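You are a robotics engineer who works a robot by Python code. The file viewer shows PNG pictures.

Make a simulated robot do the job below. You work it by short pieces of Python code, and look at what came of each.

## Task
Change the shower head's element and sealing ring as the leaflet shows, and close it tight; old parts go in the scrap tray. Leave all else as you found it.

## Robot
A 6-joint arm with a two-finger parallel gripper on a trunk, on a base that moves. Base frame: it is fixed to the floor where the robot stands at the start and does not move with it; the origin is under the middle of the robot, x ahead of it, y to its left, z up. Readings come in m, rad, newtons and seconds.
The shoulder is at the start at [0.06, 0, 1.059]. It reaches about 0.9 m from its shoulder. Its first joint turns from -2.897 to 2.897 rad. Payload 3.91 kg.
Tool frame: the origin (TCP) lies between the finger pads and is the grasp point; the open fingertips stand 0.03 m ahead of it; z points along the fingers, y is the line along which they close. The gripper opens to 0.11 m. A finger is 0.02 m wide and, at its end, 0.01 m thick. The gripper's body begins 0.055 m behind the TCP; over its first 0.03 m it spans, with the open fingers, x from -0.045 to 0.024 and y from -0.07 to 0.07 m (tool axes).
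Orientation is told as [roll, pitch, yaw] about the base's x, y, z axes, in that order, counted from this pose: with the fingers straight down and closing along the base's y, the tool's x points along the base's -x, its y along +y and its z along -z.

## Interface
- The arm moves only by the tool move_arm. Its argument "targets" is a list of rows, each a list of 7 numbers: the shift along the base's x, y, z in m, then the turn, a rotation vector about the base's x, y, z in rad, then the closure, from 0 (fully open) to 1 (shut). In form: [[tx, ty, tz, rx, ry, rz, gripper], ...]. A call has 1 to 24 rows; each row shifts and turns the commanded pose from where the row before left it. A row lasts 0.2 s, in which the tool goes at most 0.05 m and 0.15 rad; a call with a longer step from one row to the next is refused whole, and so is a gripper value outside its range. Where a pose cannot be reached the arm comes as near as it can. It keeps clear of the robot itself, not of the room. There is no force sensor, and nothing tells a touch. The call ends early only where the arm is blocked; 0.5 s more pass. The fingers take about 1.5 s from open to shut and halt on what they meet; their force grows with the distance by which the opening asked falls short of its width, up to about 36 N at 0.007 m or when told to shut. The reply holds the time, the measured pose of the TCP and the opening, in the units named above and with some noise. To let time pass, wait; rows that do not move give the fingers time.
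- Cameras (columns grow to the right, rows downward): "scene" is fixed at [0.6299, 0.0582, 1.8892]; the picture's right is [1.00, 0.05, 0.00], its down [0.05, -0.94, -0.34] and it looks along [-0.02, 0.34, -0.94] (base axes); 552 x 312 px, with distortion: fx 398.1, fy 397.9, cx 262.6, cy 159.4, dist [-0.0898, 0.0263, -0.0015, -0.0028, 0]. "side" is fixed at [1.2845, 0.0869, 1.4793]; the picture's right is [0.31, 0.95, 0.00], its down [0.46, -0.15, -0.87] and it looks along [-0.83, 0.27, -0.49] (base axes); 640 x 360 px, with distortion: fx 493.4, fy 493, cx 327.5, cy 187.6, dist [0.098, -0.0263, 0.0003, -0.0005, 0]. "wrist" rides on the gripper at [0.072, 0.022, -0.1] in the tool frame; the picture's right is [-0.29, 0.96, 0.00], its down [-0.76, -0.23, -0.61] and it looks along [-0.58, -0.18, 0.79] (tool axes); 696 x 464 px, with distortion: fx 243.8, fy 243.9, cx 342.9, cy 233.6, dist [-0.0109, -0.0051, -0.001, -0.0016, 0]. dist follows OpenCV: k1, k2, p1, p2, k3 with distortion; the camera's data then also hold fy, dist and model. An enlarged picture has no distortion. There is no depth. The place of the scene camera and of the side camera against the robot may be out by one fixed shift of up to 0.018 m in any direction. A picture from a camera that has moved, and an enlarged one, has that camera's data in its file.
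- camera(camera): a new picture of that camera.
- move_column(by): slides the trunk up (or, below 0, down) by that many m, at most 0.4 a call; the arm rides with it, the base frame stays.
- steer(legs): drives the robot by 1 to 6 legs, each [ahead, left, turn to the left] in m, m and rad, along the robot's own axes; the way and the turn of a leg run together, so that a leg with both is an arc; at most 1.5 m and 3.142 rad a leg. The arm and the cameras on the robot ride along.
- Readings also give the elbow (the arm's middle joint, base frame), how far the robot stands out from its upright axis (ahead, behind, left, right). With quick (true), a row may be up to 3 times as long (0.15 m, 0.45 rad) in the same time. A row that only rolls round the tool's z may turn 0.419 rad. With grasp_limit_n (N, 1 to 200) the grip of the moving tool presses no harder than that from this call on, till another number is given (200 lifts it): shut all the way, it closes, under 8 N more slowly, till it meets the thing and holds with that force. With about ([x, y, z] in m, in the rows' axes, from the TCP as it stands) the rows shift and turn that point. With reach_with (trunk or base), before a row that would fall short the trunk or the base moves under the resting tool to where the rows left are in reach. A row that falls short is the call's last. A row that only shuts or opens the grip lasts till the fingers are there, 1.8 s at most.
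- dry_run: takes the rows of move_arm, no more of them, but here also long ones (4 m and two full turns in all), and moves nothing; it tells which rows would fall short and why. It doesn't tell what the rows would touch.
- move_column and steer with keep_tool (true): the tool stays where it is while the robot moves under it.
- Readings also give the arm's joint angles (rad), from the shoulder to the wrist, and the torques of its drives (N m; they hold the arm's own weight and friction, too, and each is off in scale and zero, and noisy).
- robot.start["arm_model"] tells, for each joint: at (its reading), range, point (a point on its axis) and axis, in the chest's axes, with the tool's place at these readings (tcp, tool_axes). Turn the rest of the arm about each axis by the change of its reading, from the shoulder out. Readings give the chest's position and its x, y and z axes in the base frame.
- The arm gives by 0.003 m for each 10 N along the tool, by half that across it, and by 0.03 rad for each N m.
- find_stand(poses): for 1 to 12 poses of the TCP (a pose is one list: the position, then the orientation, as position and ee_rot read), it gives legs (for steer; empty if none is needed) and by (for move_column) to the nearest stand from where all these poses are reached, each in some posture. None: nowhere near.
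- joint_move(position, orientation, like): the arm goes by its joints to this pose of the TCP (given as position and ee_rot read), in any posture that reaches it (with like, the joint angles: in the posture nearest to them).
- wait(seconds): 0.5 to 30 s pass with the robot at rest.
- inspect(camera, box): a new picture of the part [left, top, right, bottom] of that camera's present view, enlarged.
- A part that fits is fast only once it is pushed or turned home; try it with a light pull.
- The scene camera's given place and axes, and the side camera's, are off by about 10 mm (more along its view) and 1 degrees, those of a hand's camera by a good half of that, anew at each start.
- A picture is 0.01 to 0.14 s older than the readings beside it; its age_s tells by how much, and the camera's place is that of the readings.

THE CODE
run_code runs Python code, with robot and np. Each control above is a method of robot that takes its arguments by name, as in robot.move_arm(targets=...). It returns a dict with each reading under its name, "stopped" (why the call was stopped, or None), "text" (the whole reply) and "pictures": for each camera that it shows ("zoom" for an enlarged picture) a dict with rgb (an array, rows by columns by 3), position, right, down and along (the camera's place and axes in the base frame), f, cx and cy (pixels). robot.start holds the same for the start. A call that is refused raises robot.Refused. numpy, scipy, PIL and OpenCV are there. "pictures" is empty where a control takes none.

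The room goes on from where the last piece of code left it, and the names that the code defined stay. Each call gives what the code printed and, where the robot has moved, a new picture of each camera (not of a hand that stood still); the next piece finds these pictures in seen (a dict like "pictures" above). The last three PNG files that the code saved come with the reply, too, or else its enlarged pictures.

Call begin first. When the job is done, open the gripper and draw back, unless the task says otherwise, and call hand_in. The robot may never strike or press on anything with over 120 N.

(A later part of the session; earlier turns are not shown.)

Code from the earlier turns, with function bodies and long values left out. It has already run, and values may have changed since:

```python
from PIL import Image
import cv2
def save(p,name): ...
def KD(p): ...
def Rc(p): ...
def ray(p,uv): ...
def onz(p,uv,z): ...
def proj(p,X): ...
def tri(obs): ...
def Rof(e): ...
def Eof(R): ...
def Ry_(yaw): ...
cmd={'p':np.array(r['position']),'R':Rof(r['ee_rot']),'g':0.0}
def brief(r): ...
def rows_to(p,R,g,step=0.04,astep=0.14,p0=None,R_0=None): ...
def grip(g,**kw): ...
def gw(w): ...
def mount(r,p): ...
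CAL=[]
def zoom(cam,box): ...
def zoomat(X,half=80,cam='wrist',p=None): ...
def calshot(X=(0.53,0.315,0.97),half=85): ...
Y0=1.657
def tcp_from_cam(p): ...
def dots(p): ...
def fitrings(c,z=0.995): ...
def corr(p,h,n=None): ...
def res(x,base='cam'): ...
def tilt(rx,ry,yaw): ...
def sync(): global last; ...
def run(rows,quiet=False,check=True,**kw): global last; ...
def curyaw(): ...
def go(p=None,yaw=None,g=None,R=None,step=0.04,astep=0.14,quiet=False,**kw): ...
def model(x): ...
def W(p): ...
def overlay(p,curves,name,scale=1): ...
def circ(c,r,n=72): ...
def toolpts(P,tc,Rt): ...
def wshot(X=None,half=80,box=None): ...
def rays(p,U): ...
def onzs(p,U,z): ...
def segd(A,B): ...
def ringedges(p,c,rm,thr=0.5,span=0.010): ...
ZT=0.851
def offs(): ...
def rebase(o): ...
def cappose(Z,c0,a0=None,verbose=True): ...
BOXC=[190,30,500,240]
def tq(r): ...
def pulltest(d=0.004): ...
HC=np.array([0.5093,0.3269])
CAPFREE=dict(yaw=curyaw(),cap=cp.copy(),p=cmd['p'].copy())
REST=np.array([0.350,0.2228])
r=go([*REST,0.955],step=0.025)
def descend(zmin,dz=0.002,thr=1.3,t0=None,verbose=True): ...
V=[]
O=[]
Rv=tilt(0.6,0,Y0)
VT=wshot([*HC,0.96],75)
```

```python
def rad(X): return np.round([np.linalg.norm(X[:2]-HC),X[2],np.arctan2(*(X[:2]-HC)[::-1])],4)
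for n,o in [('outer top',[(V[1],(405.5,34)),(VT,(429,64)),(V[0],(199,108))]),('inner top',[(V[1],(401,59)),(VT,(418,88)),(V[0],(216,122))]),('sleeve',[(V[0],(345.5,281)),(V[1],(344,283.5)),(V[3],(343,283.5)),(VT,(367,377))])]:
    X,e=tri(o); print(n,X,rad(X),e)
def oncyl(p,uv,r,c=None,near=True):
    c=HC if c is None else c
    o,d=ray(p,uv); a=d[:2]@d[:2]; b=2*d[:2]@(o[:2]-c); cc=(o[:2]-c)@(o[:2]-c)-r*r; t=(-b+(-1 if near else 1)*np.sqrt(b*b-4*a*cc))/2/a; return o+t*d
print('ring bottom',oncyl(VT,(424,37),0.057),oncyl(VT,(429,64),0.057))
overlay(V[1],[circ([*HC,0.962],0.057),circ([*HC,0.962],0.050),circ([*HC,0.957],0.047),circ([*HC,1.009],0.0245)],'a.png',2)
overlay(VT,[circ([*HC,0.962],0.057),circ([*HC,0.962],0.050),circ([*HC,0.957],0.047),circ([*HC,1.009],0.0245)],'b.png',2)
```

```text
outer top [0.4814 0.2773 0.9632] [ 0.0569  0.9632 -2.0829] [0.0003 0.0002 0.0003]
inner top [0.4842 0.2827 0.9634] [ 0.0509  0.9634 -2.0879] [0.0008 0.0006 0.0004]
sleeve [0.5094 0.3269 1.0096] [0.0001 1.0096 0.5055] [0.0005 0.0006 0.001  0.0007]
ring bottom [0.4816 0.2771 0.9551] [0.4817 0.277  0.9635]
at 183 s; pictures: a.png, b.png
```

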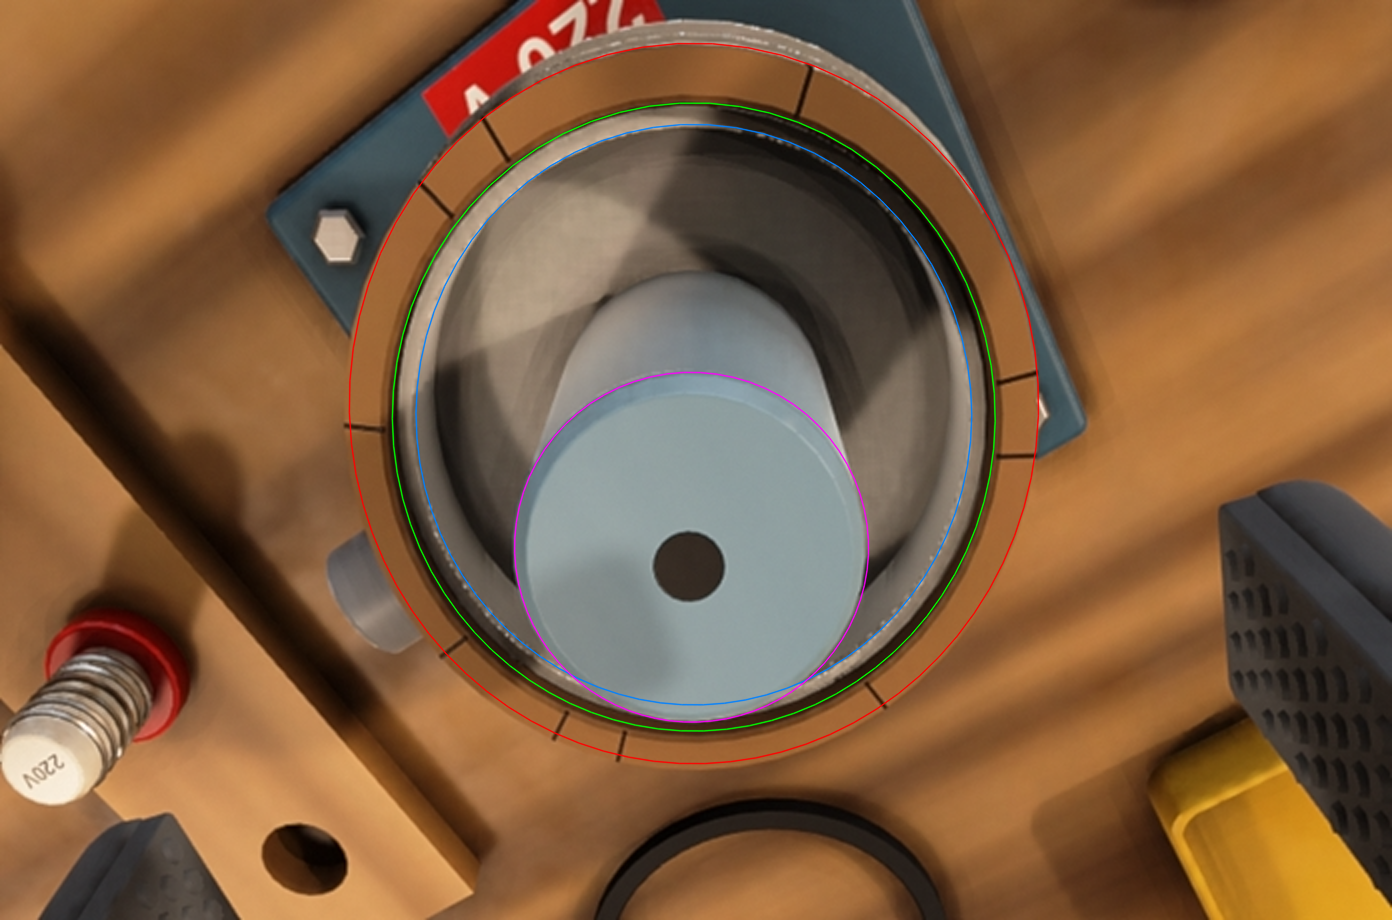

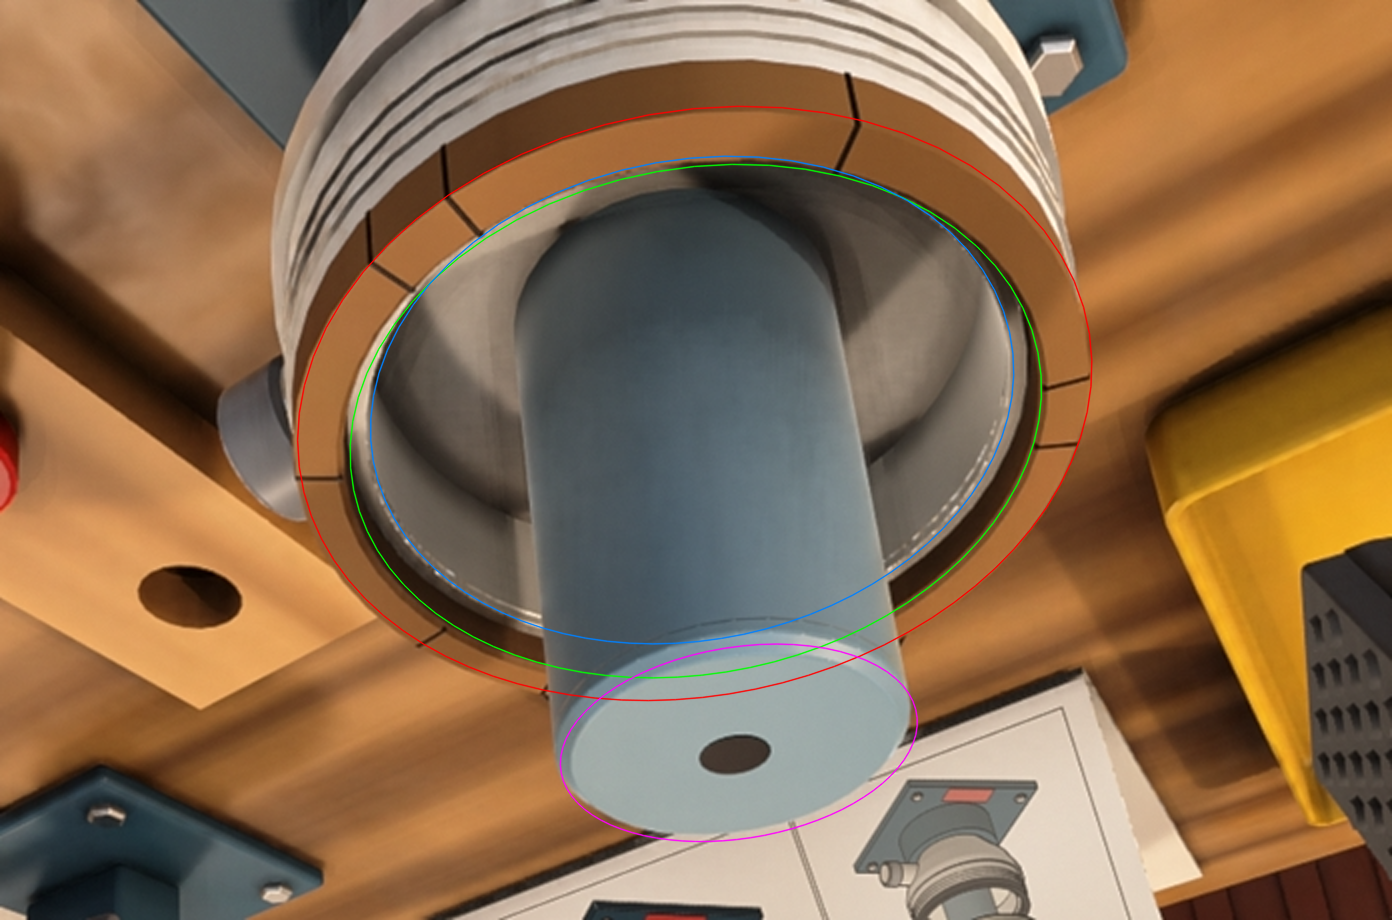

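```python
a,b=CAL[12]['P'],CAL[19]['P']
print(tri([(a,(409,146)),(b,(275,110))]),tri([(a,(508,127)),(b,(190,161))]))
print(onz(a,(419,246),0.875),onz(b,(106,30),0.875))
go([*HC,1.10],R=Ry_(Y0),quiet=True)
RM=0.0537
go([HC[0],HC[1]-RM,1.06],yaw=0.0,g=gw(0.022),quiet=True)
O=[offs()]
go([HC[0],HC[1]-RM,1.03],quiet=True);O.append(offs())
go([HC[0],HC[1]-RM,1.003],step=0.01);O.append(offs()); print(np.array(O)*1000)
z=wshot(box=[230,100,470,270]); save(z,'a.png'); save(zoom('side',[260,165,365,260]),'c.png')
```

```text
(array([0.4164, 0.458 , 0.89  ]), array([0.0007, 0.0007])) (array([0.2424, 0.4211, 0.8508]), array([0.0004, 0.0004]))
[0.334  0.6796 0.875 ] [0.1824 0.624  0.875 ]
t 188.7 p [0.5096 0.2707 1.0012] e [-0.002 -0.001  0.004] w 0.0221 q [-0.066  0.33   0.     1.805 -0.002  1.007  1.721] stop None
[[-0.2067 -0.828  -0.025   2.1297 -1.7294 -2.5044]
 [ 0.6457 -0.4965  0.1724  1.5366 -2.5753 -2.0347]
 [ 0.8494 -1.1878 -0.7063  1.6414 -2.0761 -3.007 ]]
at 189 s; pictures: scene, wrist, side, a.png, c.png
```

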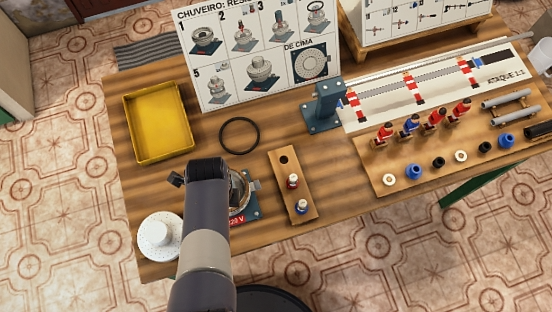

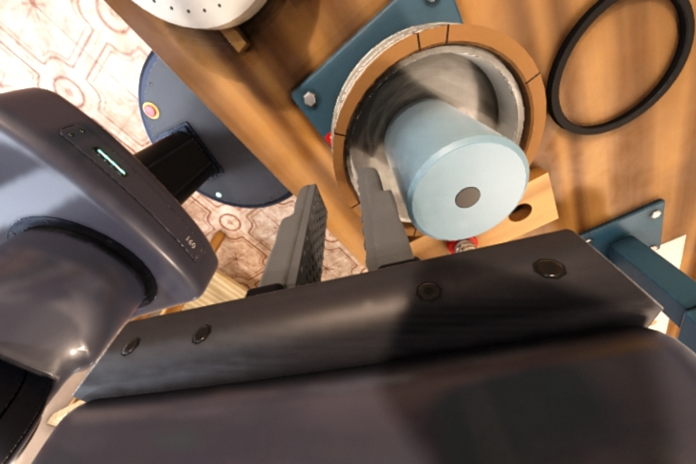

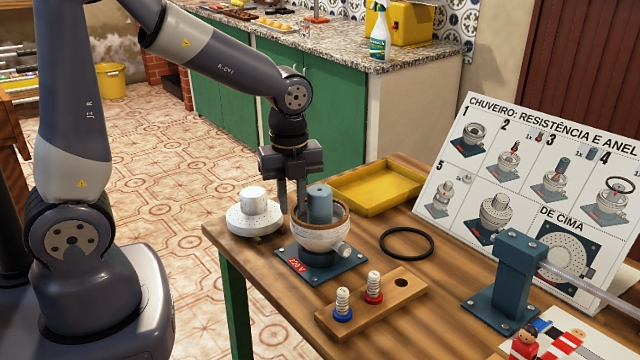

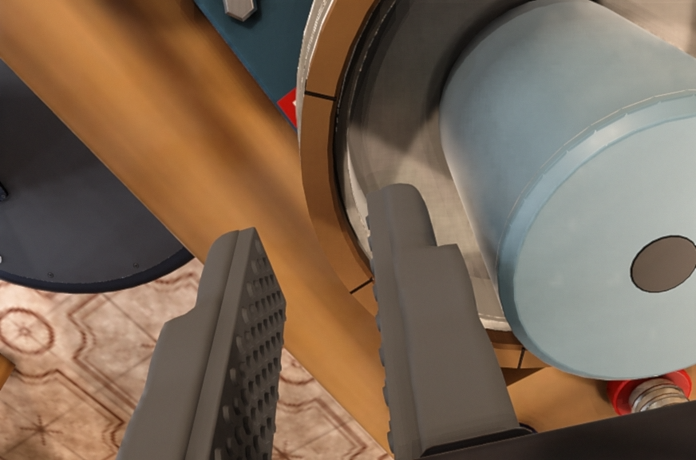

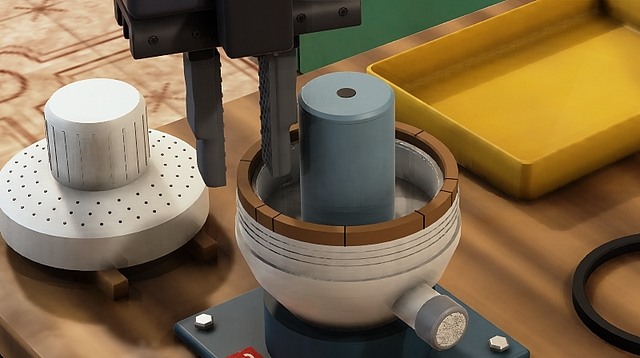

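```python
rebase(np.mean(O,0))
r=go([HC[0],HC[1]-RM+0.0003,0.9885],yaw=0.0,step=0.005); print(tq(r),offs()*1000)
r=grip(1.0,grasp_limit_n=20); print(tq(r),offs()*1000)
z=wshot(box=[230,100,470,270]); save(z,'a.png'); save(zoom('side',[275,185,345,245]),'c.png')
```

```text
t 189.7 p [0.5098 0.2722 0.9895] e [-0.002 -0.001  0.004] w 0.0221 q [-0.07   0.358  0.     1.817 -0.002  0.967  1.723] stop None
[  0.4  -10.7    0.05  -5.14   0.04  -0.05  -0.09] [-0.3322 -0.2479  1.1249  1.4794 -1.6014 -2.1639]
t 190.9 p [0.5099 0.273  0.9883] e [-0.003  0.001  0.   ] w 0.0065 q [-0.065  0.36   0.     1.819  0.003  0.965  1.714] stop None
[  0.43 -10.55  -0.04  -4.85   0.03   0.1   -0.06] [-0.1854  0.4408 -0.355   2.9978  1.2752 -1.2565]
at 191 s; pictures: scene, wrist, side, a.png, c.png
```

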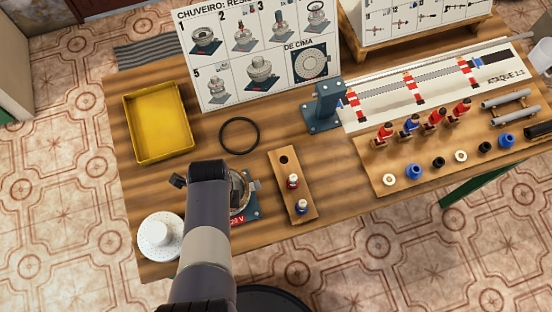

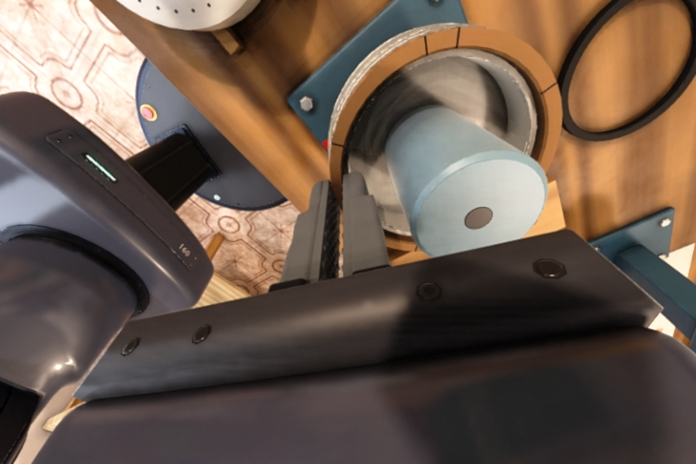

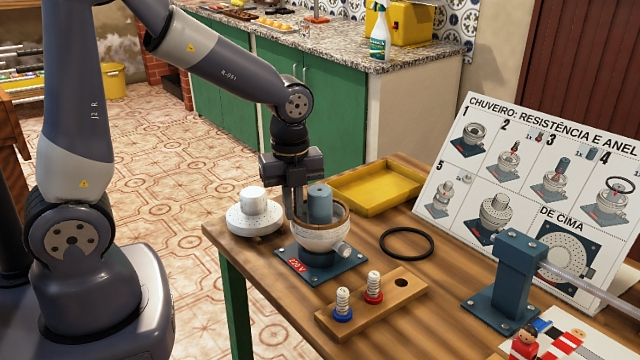

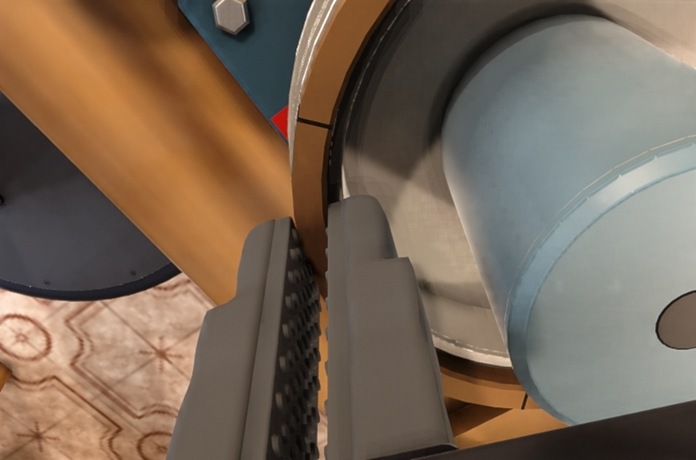

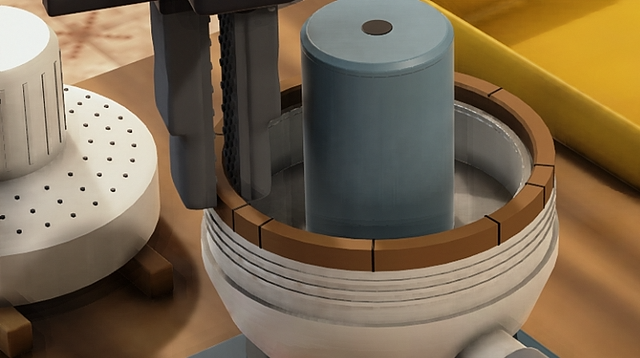

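```python
for dz in(0.002,0.003,0.007):
    r=go(cmd['p']+[0,0,dz],step=0.002); print(tq(r))
save(zoom('side',[275,175,365,250]),'c.png')
```

```text
t 191.4 p [0.51   0.2736 0.9913] e [-0.004  0.003  0.   ] w 0.0065 q [-0.065  0.358  0.     1.815  0.005  0.972  1.716] stop None
[ -0.17 -10.92   0.01  -5.71   0.11   0.08  -0.06]
t 192.1 p [0.5098 0.2732 0.9929] e [-0.004  0.003  0.   ] w 0.0065 q [-0.065  0.353  0.     1.81   0.005  0.981  1.716] stop None
[  0.14 -10.35  -0.04  -5.74   0.03   0.03  -0.08]
t 193.2 p [0.5085 0.2729 1.0012] e [-0.003  0.003  0.   ] w 0.0065 q [-0.066  0.337  0.     1.803  0.005  1.002  1.716] stop None
[ -0.46 -10.96  -0.07  -5.89   0.07   0.09  -0.01]
at 193 s; pictures: scene, wrist, side, c.png
```

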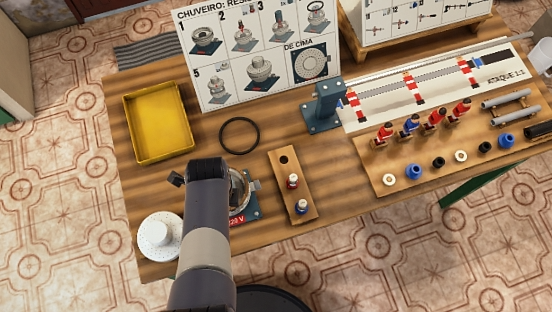

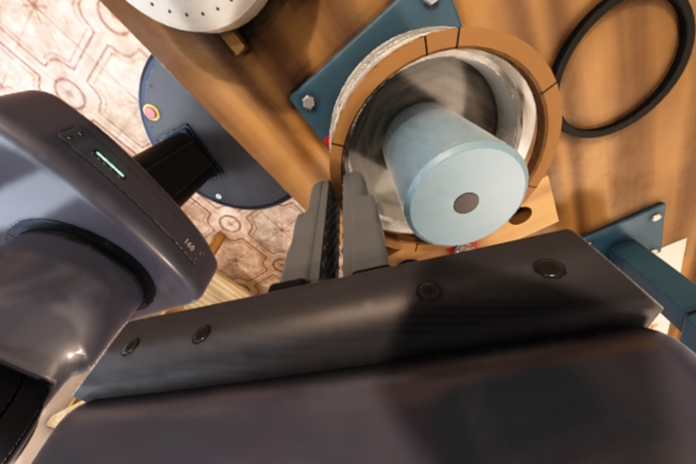

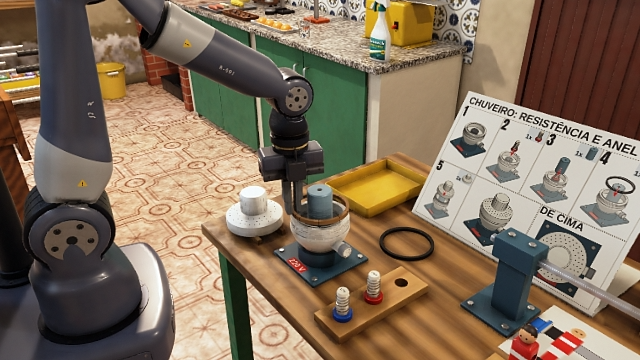

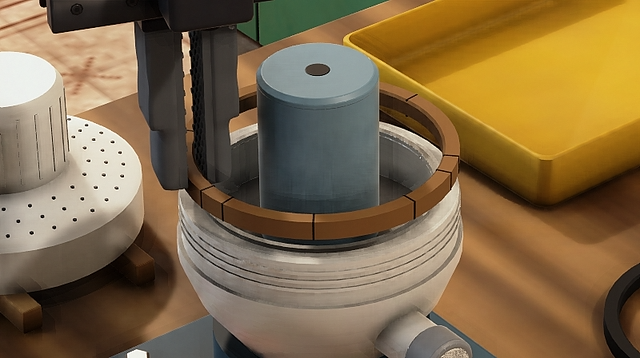

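```python
TU=np.array([0.94,0.34]);TV=np.array([-0.34,0.94]);TRAY=np.array([0.298,0.544])
go([HC[0],HC[1]-RM,1.075],step=0.012,quiet=True)
pt=TRAY+TV*(0.025-RM)
go([*pt,1.075],yaw=0.35,step=0.025)
r=go([*pt,0.94],step=0.02); print(tq(r))
save(zoom('side',[320,130,440,230]),'c.png')
```

```text
t 198.7 p [0.3062 0.5174 1.0753] e [-0.005  0.     0.344] w 0.0065 q [-0.319  1.129  0.     0.237  0.     1.78   1.63 ] stop None
t 200.6 p [0.308  0.5172 0.9385] e [-0.005  0.     0.344] w 0.0065 q [-0.319  1.173  0.     0.557  0.     1.415  1.63 ] stop None
[ -0.19 -23.88  -0.03  -6.69   0.04   0.02  -0.05]
at 201 s; pictures: scene, wrist, side, c.png
```

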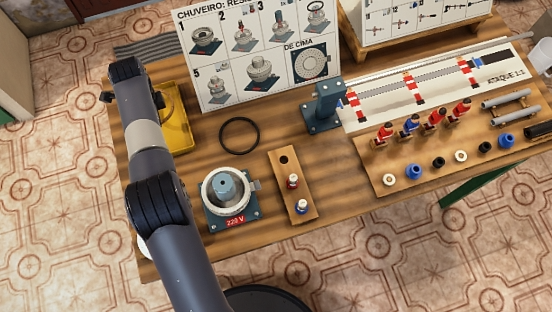

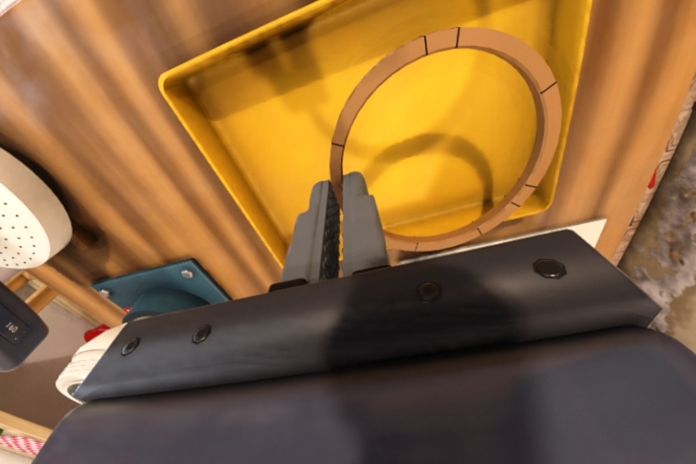

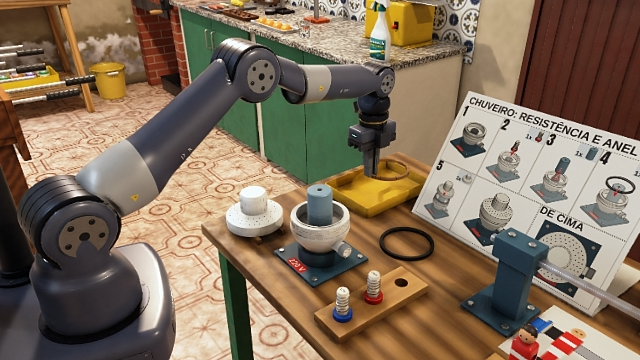

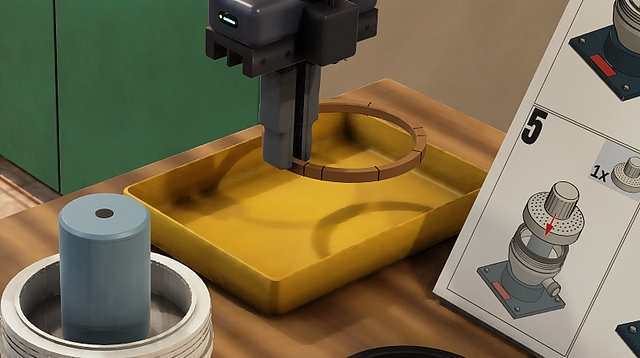

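```python
r=go([*pt,0.897],step=0.012); print(tq(r))
print(descend(0.886,0.002,2.0))
grip(gw(0.02),grasp_limit_n=200)
go([*pt,0.96],step=0.015)
save(zoom('side',[320,130,440,230]),'c.png')
```

```text
t 201.9 p [0.3086 0.5175 0.8966] e [-0.005  0.     0.344] w 0.0065 q [-0.319  1.222  0.     0.588  0.     1.335  1.63 ] stop None
[ -0.07 -23.96  -0.03  -6.51   0.05  -0.01  -0.07]
z 0.8950 dev [ 0.   2.1 -1.5] [ -0.11 -23.89   0.04  -6.61   0.04  -0.05  -0.04]
z 0.8930 dev [-0.1  1.7  0.2] [ -0.21 -23.44  -0.06  -6.57   0.02  -0.03  -0.05]
z 0.8910 dev [-1.4  2.  -0.3] [ -0.27 -23.63   0.02  -6.54   0.02  -0.04  -0.05]
z 0.8890 dev [ 0.9  0.6 -0.8] [ -0.16 -23.64  -0.03  -6.57   0.05  -0.02  -0.04]
z 0.8870 dev [-0.8  0.4  1. ] [ -0.47 -21.73   0.03  -6.27   0.01   0.04  -0.05]
True
t 205.1 p [0.3072 0.5181 0.8864] e [-0.003  0.     0.344] w 0.0201 q [-0.319  1.234  0.     0.593  0.     1.316  1.63 ] stop None
t 206.6 p [0.308  0.5171 0.9593] e [-0.003  0.     0.344] w 0.0201 q [-0.318  1.154  0.     0.531  0.     1.461  1.63 ] stop None
at 207 s; pictures: scene, wrist, side, c.png
```

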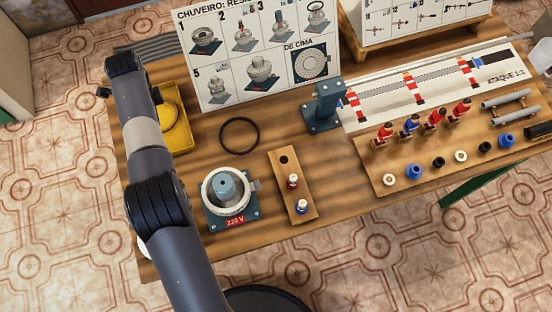

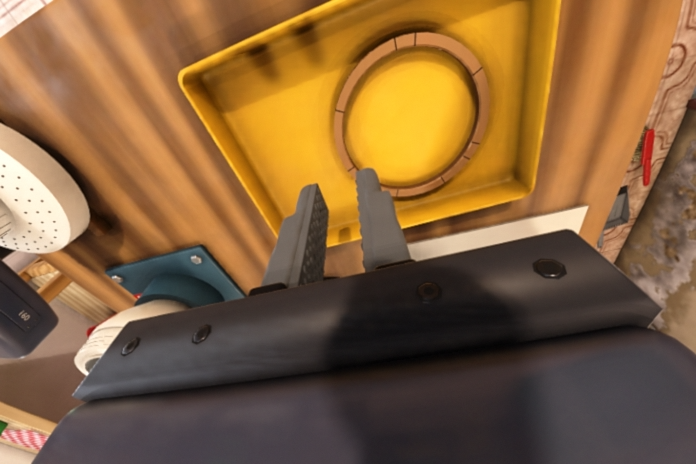

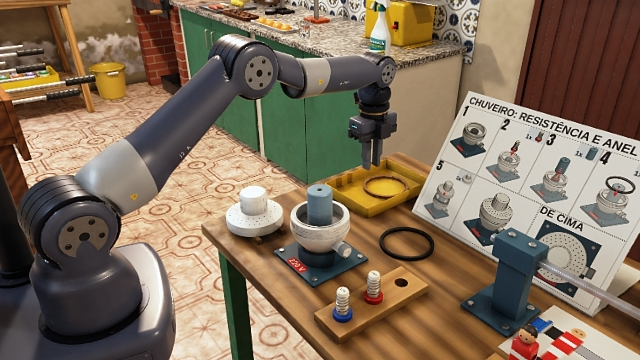

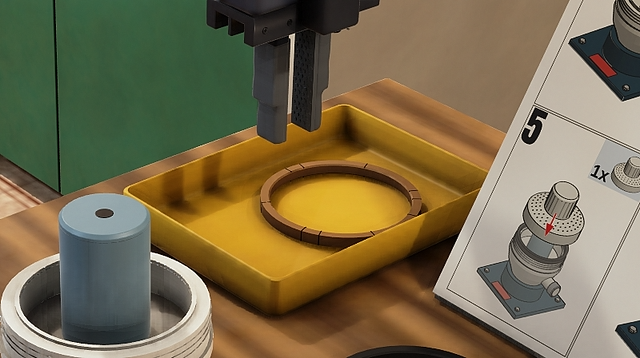

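```python
go([0.40,0.42,1.08],yaw=1.0,g=gw(0.08),step=0.035,quiet=True)
O=[];V2=[]
for dy,z in((0.3,1.08),(-0.5,1.07),(0.263,1.06)):
    go([*HC,z],yaw=Y0+dy,quiet=True); O.append(offs()); V2.append(wshot([*HC,0.958],80))
print(np.array(O)*1000); rebase(np.mean(O,0))
overlay(V2[2],[circ([*HC,0.955],0.057)[:20],circ([*HC,0.955],0.0495)[:20],circ([*HC,0.957],0.047)[:20]],'a.png',2)
save(zoom('side',[280,175,365,260]),'c.png')
```

```text
[[-1.7772  1.9411  0.8992 -0.4215  0.651   5.8741]
 [ 0.173   1.0517  0.3101  2.2071 -2.2301  2.2311]
 [-0.1284  2.5266 -0.4879  4.7471  0.8919  0.0411]]
at 214 s; pictures: scene, wrist, side, a.png, c.png
```

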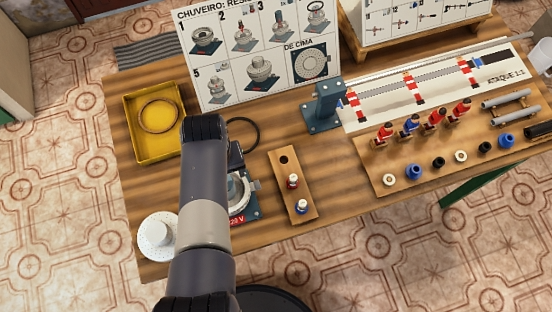

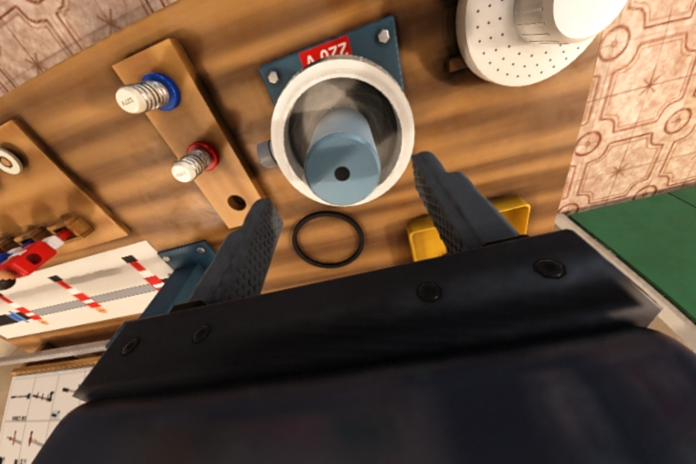

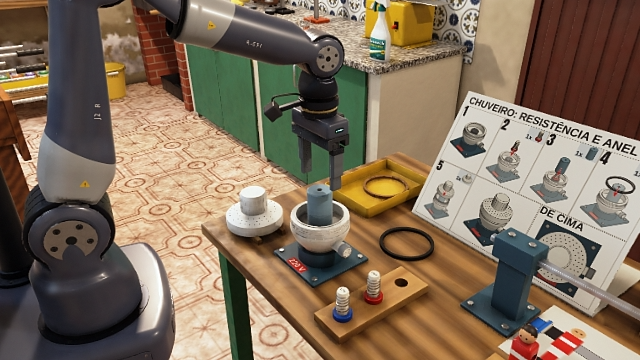

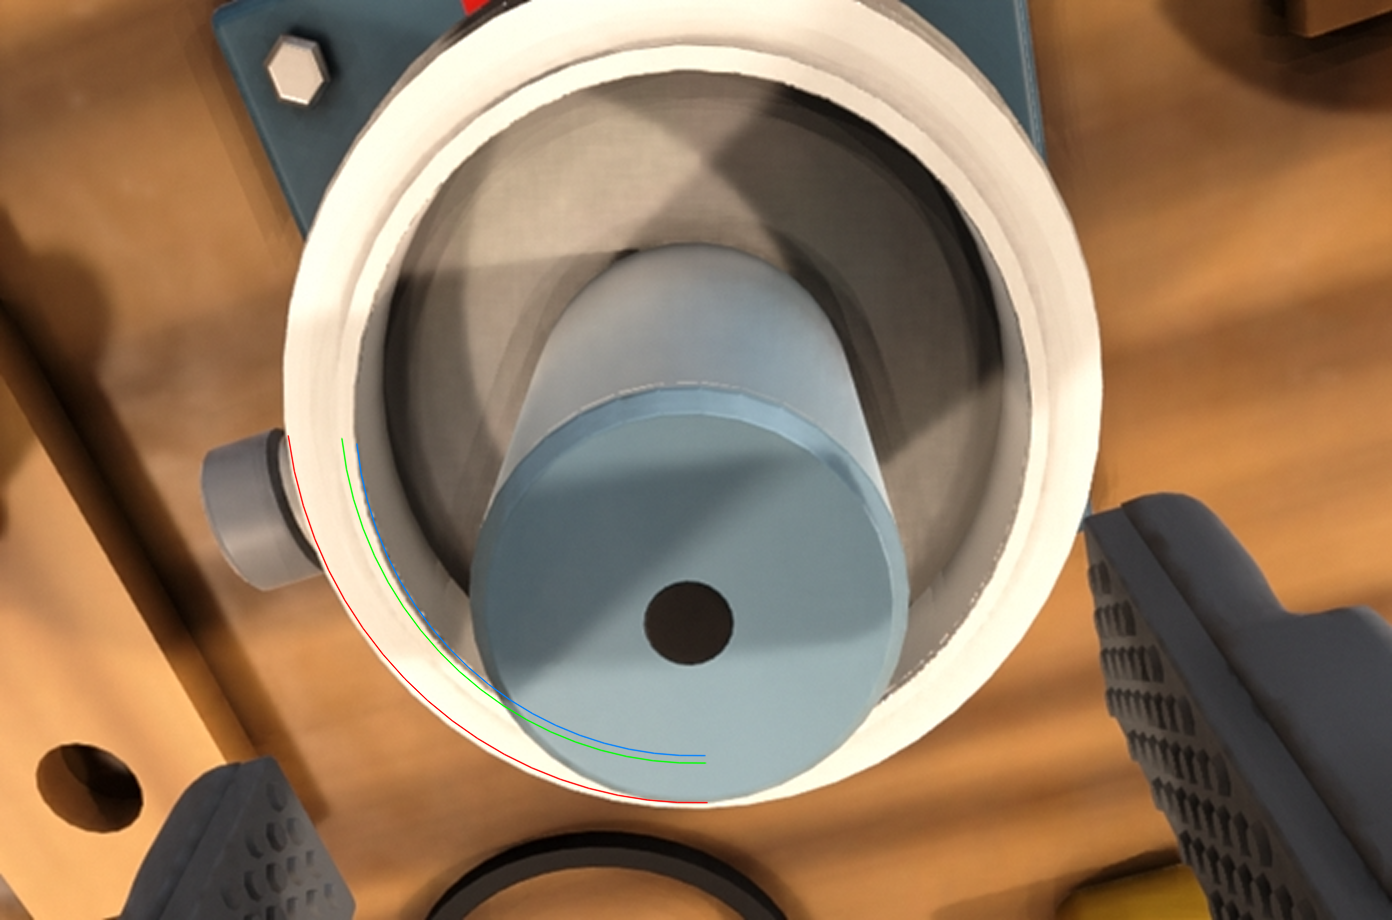

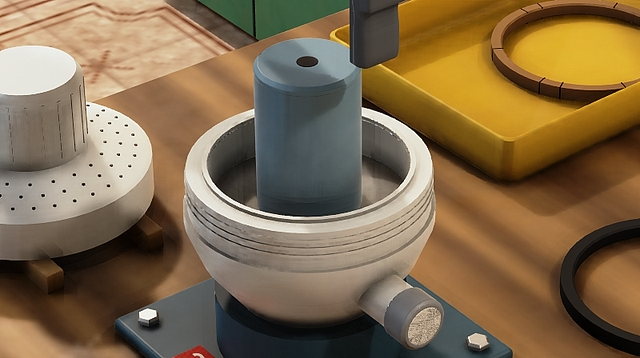

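```python
HC=np.array([0.5093,0.3270])
YS=1.92
go([*HC,1.04],yaw=YS,quiet=True); r=go([*HC,0.999],step=0.012); print(tq(r),offs()*1000)
r=grip(1.0); print(tq(r),offs()*1000)
SL0=dict(p=cmd['p'].copy(),tc=wshot()['tc']); zS0=wshot(box=BOXC)
for dz in(0.002,0.002,0.002):
    r=go(cmd['p']+[0,0,dz],step=0.002); print(tq(r),(np.array(r['position'])-cmd['p'])*1000)
save(zoom('side',[270,155,375,260]),'c.png')
```

```text
t 215.9 p [0.5097 0.3256 0.9985] e [ 0.    -0.001  1.921] w 0.0797 q [-0.045  0.461  0.     1.637  0.002  1.044 -0.22 ] stop None
[ -0.58 -13.02   0.02  -5.5    0.03   0.02  -0.01] [ 0.6031 -0.6681 -0.6612 -1.1255 -0.2742  0.4315]
t 217.3 p [0.5093 0.3261 0.999 ] e [-0.003  0.004  1.919] w 0.0481 q [-0.047  0.463  0.     1.634 -0.002  1.049 -0.216] stop None
[ -0.1  -13.21   0.04  -5.59   0.06   0.04  -0.07] [ 0.7133 -0.4851 -0.503   1.1256  3.8375  0.7217]
t 217.8 p [0.5092 0.3252 0.9991] e [-0.003  0.004  1.919] w 0.0481 q [-0.049  0.459  0.     1.632 -0.002  1.052 -0.215] stop None
[ -0.57 -12.89  -0.05  -5.94   0.     0.14  -0.03] [-0.1 -1.8 -1.9]
t 218.4 p [0.5092 0.3259 1.0015] e [-0.003  0.004  1.919] w 0.0481 q [-0.047  0.456  0.     1.63  -0.002  1.058 -0.216] stop None
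[ -0.01 -13.09  -0.03  -5.62   0.01   0.04  -0.06] [-0.1 -1.1 -1.5]
t 219.0 p [0.5099 0.3251 1.0031] e [-0.003  0.004  1.919] w 0.0481 q [-0.049  0.452  0.     1.627 -0.002  1.065 -0.215] stop None
[ -0.45 -12.95  -0.01  -5.63   0.03   0.11  -0.02] [ 0.6 -1.9 -1.9]
at 219 s; pictures: scene, wrist, side, c.png
```

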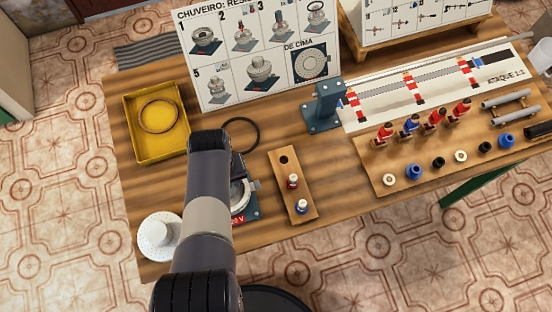

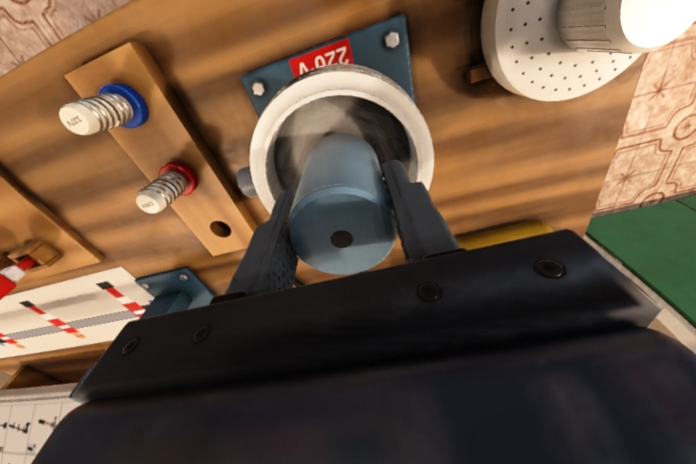

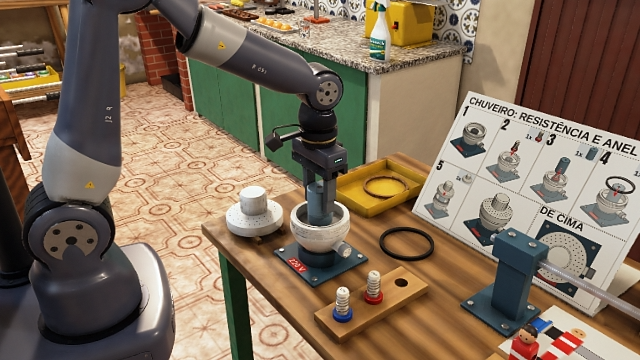

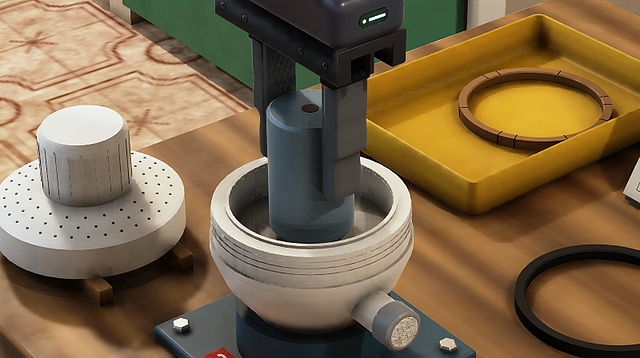

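```python
r=go([*HC,1.05],step=0.006); print(tq(r)); save(zoom('side',[270,145,375,260]),'a.png')
r=go([*HC,1.115],step=0.008); print(tq(r)); save(zoom('side',[260,120,385,260]),'c.png')
```

```text
t 221.1 p [0.5095 0.325  1.0497] e [-0.003  0.004  1.919] w 0.0481 q [-0.047  0.389  0.     1.562 -0.002  1.194 -0.218] stop None
[  0.1  -12.3   -0.06  -6.46   0.12   0.14  -0.08]
t 223.2 p [0.5094 0.3248 1.1138] e [-0.003  0.004  1.919] w 0.0481 q [-0.047  0.323  0.     1.443 -0.002  1.379 -0.216] stop None
[ -0.04 -11.61   0.02  -6.77   0.02   0.12  -0.06]
at 223 s; pictures: scene, wrist, side, a.png, c.png
```

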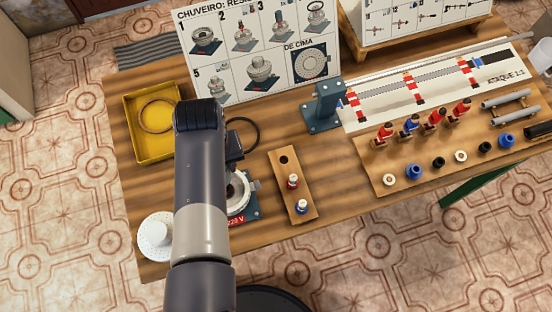

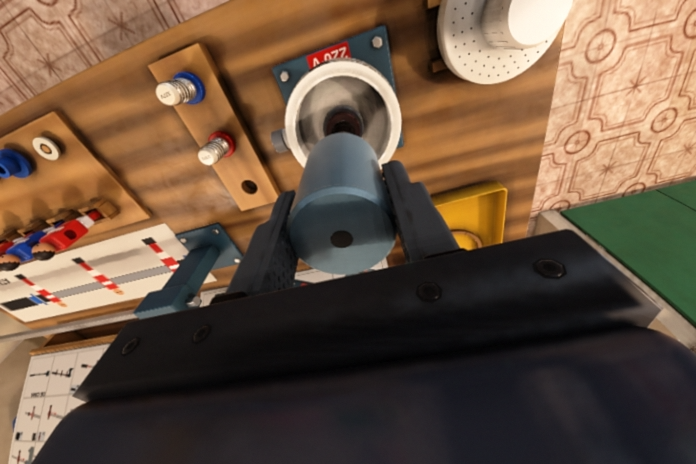

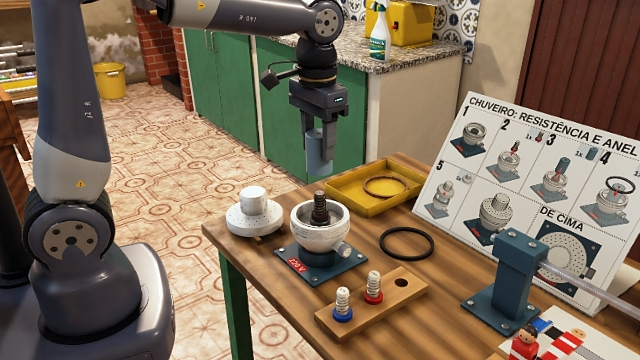

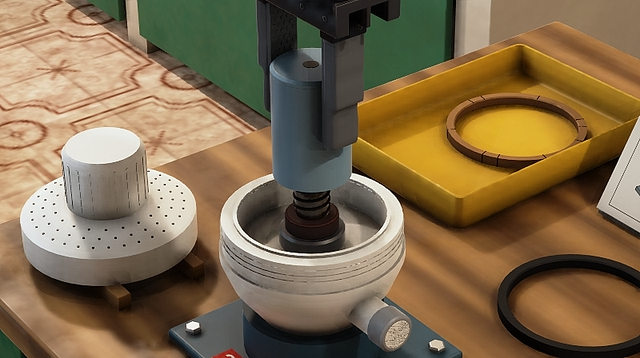

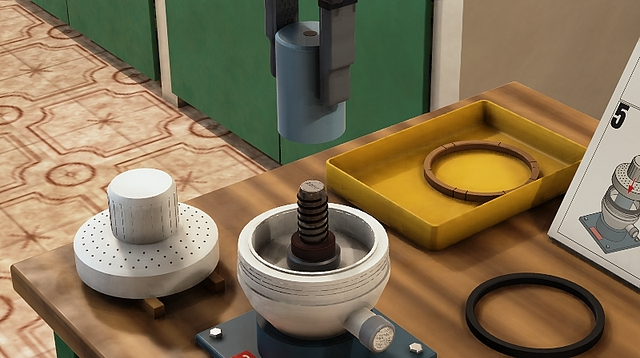

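```python
Z=wshot(box=[270,110,420,290]); P=wshot()
b=oncyl(P,(344,133),0.024,c=P['tc'][:2]); print('bottom below tcp',P['tc'][2]-b[2])
SP=np.array([0.348,0.362])
go([*SP,1.115],step=0.03,quiet=True)
zb=ZT+P['tc'][2]-b[2]
r=go([*SP,zb+0.02],step=0.025); print(tq(r)); save(zoom('side',[230,110,400,260]),'a.png')
```

```text
bottom below tcp 0.0589359578754487
t 227.6 p [0.3494 0.3589 0.9277] e [-0.003  0.005  1.919] w 0.0481 q [-0.368  0.756  0.     1.401  0.     0.988  0.103] stop None
[ -0.41 -17.52  -0.05  -5.45   0.04   0.11  -0.04]
at 228 s; pictures: scene, wrist, side, a.png
```

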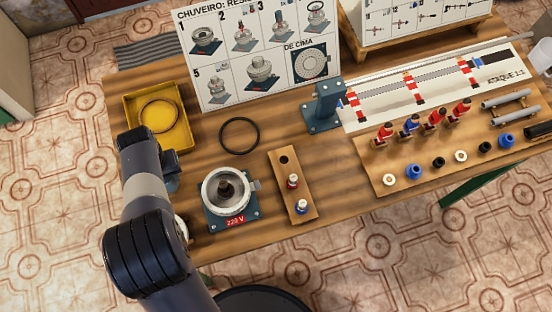

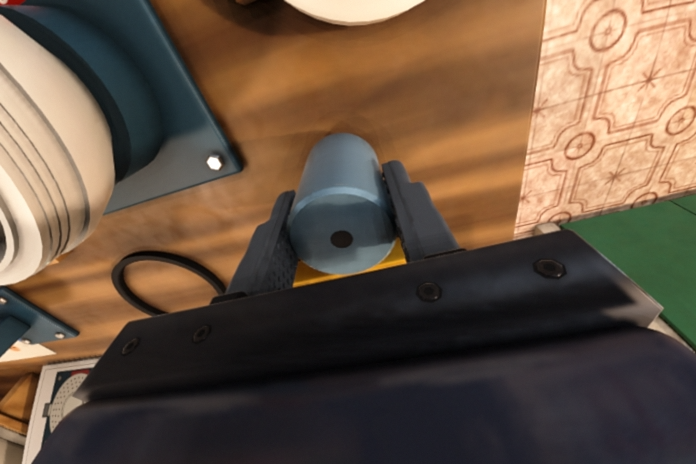

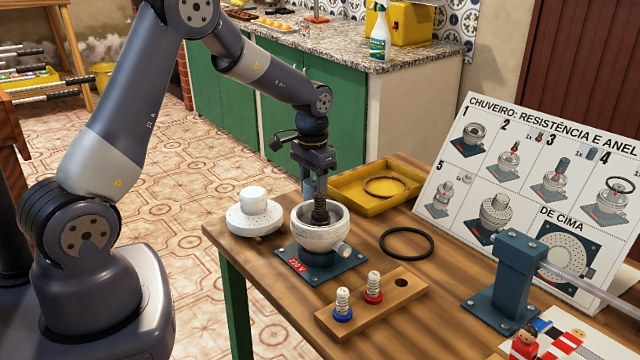

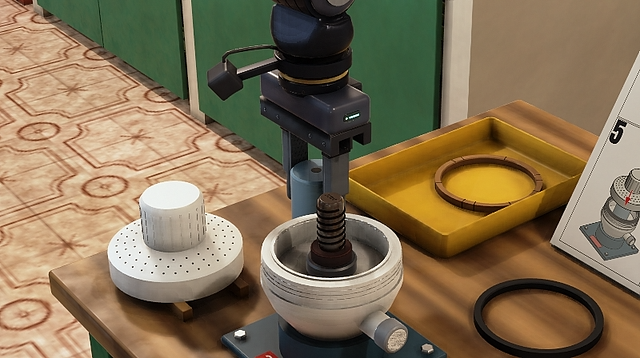

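```python
r=go([*SP,0.918],step=0.006)
print(descend(0.900,0.002,1.5))
SL1=dict(tc=wshot()['tc']); print(SL1)
go(cmd['p']+[0,0,0.001],quiet=True)
grip(gw(0.075)); zS1=wshot(box=BOXC); save(zS1,'a.png')
go([*SP,1.07],step=0.02)
V3=[];O=[]
for dy,z in((0.263,1.06),(1.5,1.055),(2.6,1.06),(0.5,1.065),(-1.2,1.055)):
    go([*HC,z],yaw=Y0+dy,quiet=True); O.append(offs()); V3.append(wshot([*HC,0.975],55))
print(np.array(O)*1000); rebase(np.mean(O,0))
save(V3[0],'a.png');save(V3[1],'b.png');save(V3[4],'c.png')
```

```text
t 228.3 p [0.349  0.3617 0.9171] e [-0.003  0.005  1.919] w 0.0481 q [-0.367  0.775  0.     1.407  0.     0.963  0.103] stop None
z 0.9160 dev [ 1.1 -0.7 -1.2] [ -0.24 -17.41  -0.02  -5.13   0.06   0.    -0.07]
z 0.9140 dev [ 0.9 -2.  -1.1] [ -0.11 -17.63  -0.01  -5.13   0.05   0.    -0.07]
z 0.9120 dev [ 1.  -2.1  0.8] [  0.08 -14.76  -0.03  -4.56   0.07   0.16  -0.07]
True
{'tc': array([0.3488, 0.3613, 0.9127])}
t 230.8 p [0.349  0.3611 0.9121] e [-0.003  0.004  1.919] w 0.0752 q [-0.368  0.784  0.     1.408  0.     0.951  0.103] stop None
t 232.8 p [0.3497 0.3591 1.0691] e [-0.001  0.004  1.919] w 0.0752 q [-0.368  0.569  0.     1.237  0.     1.337  0.103] stop None
[[ 0.1573 -2.016  -2.7915 -2.1591  1.6339 -0.4545]
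 [ 2.5168 -1.4052 -1.6169 -7.7779 -0.8814 -3.78  ]
 [ 0.6366 -0.062  -1.2584 -4.8256  0.2661 -3.0099]
 [ 1.5063 -1.1752 -1.5816  0.6138  5.171  -0.6269]
 [ 0.9571 -1.6396 -3.2587 -0.0391 -1.5287 -0.7363]]
at 245 s; pictures: scene, wrist, side, a.png, b.png, c.png
```

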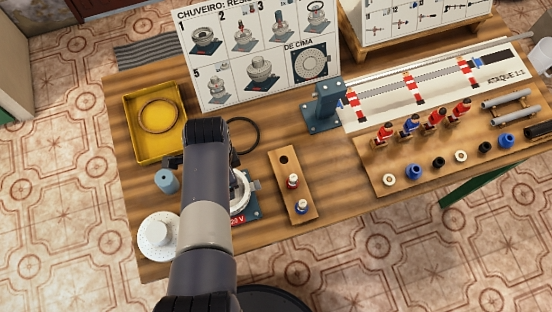

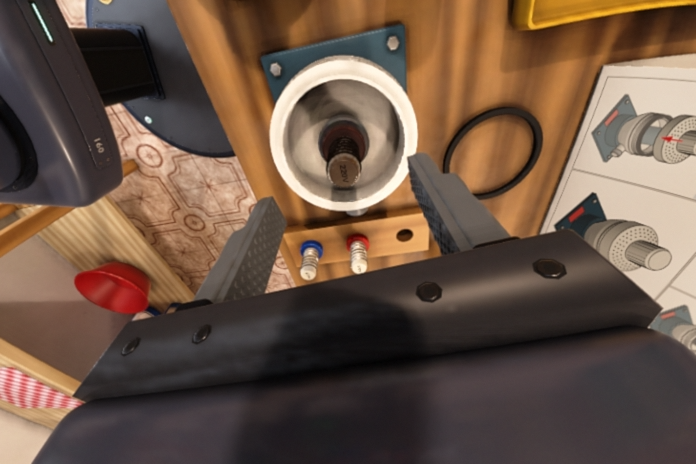

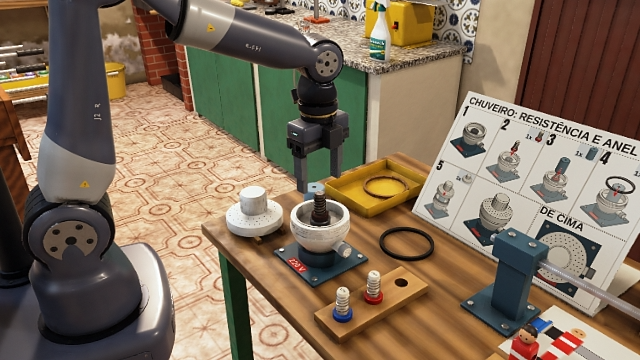

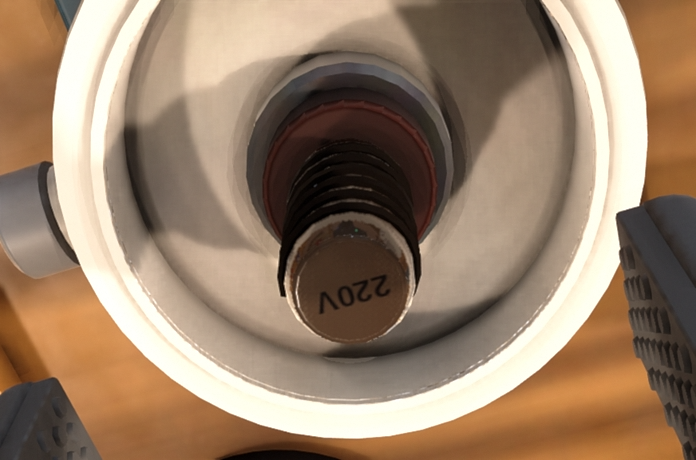

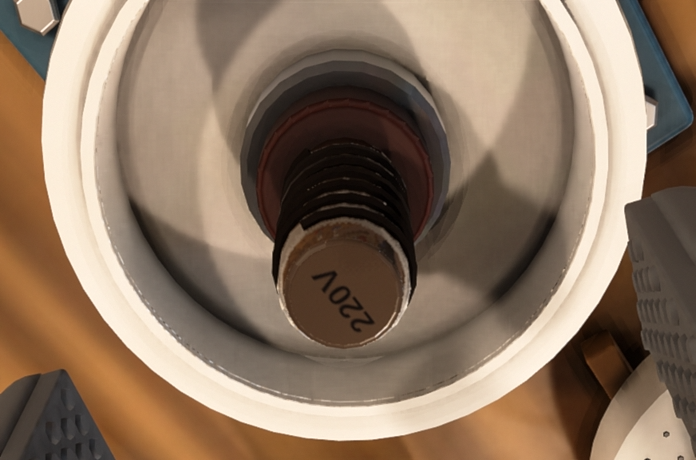

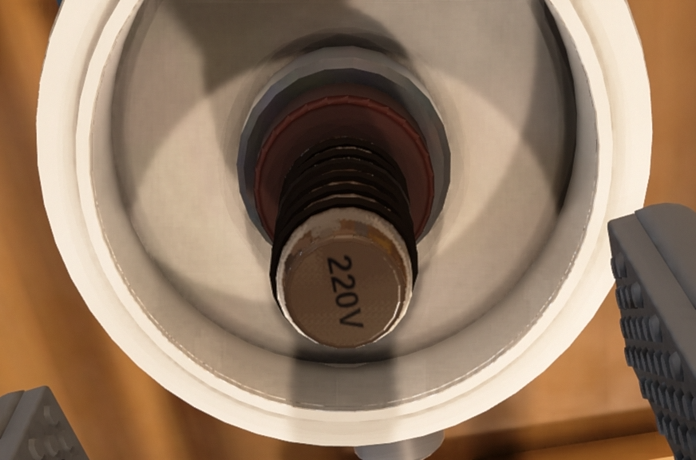

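```python
X,e=tri([(V3[0],(352,290)),(V3[1],(342,294)),(V3[4],(344,289))]); print(X,e)
def rect(p,c,z,half=0.015,n=400,ang=0):
    g=(np.arange(n)-(n-1)/2)*2*half/n; xx,yy=np.meshgrid(g,-g); ca,sa=np.cos(ang),np.sin(ang)
    U=proj(p,np.c_[c[0]+(ca*xx-sa*yy).ravel(),c[1]+(sa*xx+ca*yy).ravel(),np.full(n*n,z)]).reshape(n,n,2).astype(np.float32)
    return cv2.remap(np.asarray(p['rgb']).astype(np.uint8),U[...,0],U[...,1],cv2.INTER_CUBIC)
ims=[rect(v,HC,X[2],n=300) for v in V3]
im=np.hstack(ims); im=(255*(im/255.)**0.6).astype(np.uint8)
for i in range(5): cv2.drawMarker(im,(150+300*i,150),(0,255,0),cv2.MARKER_CROSS,10,1)
Image.fromarray(im).save('a.png')
save(zoom('side',[295,180,345,240]),'c.png')
```

```text
[0.5087 0.3272 0.9996] [0.0007 0.0008 0.0008]
at 245 s; pictures: a.png, c.png
```

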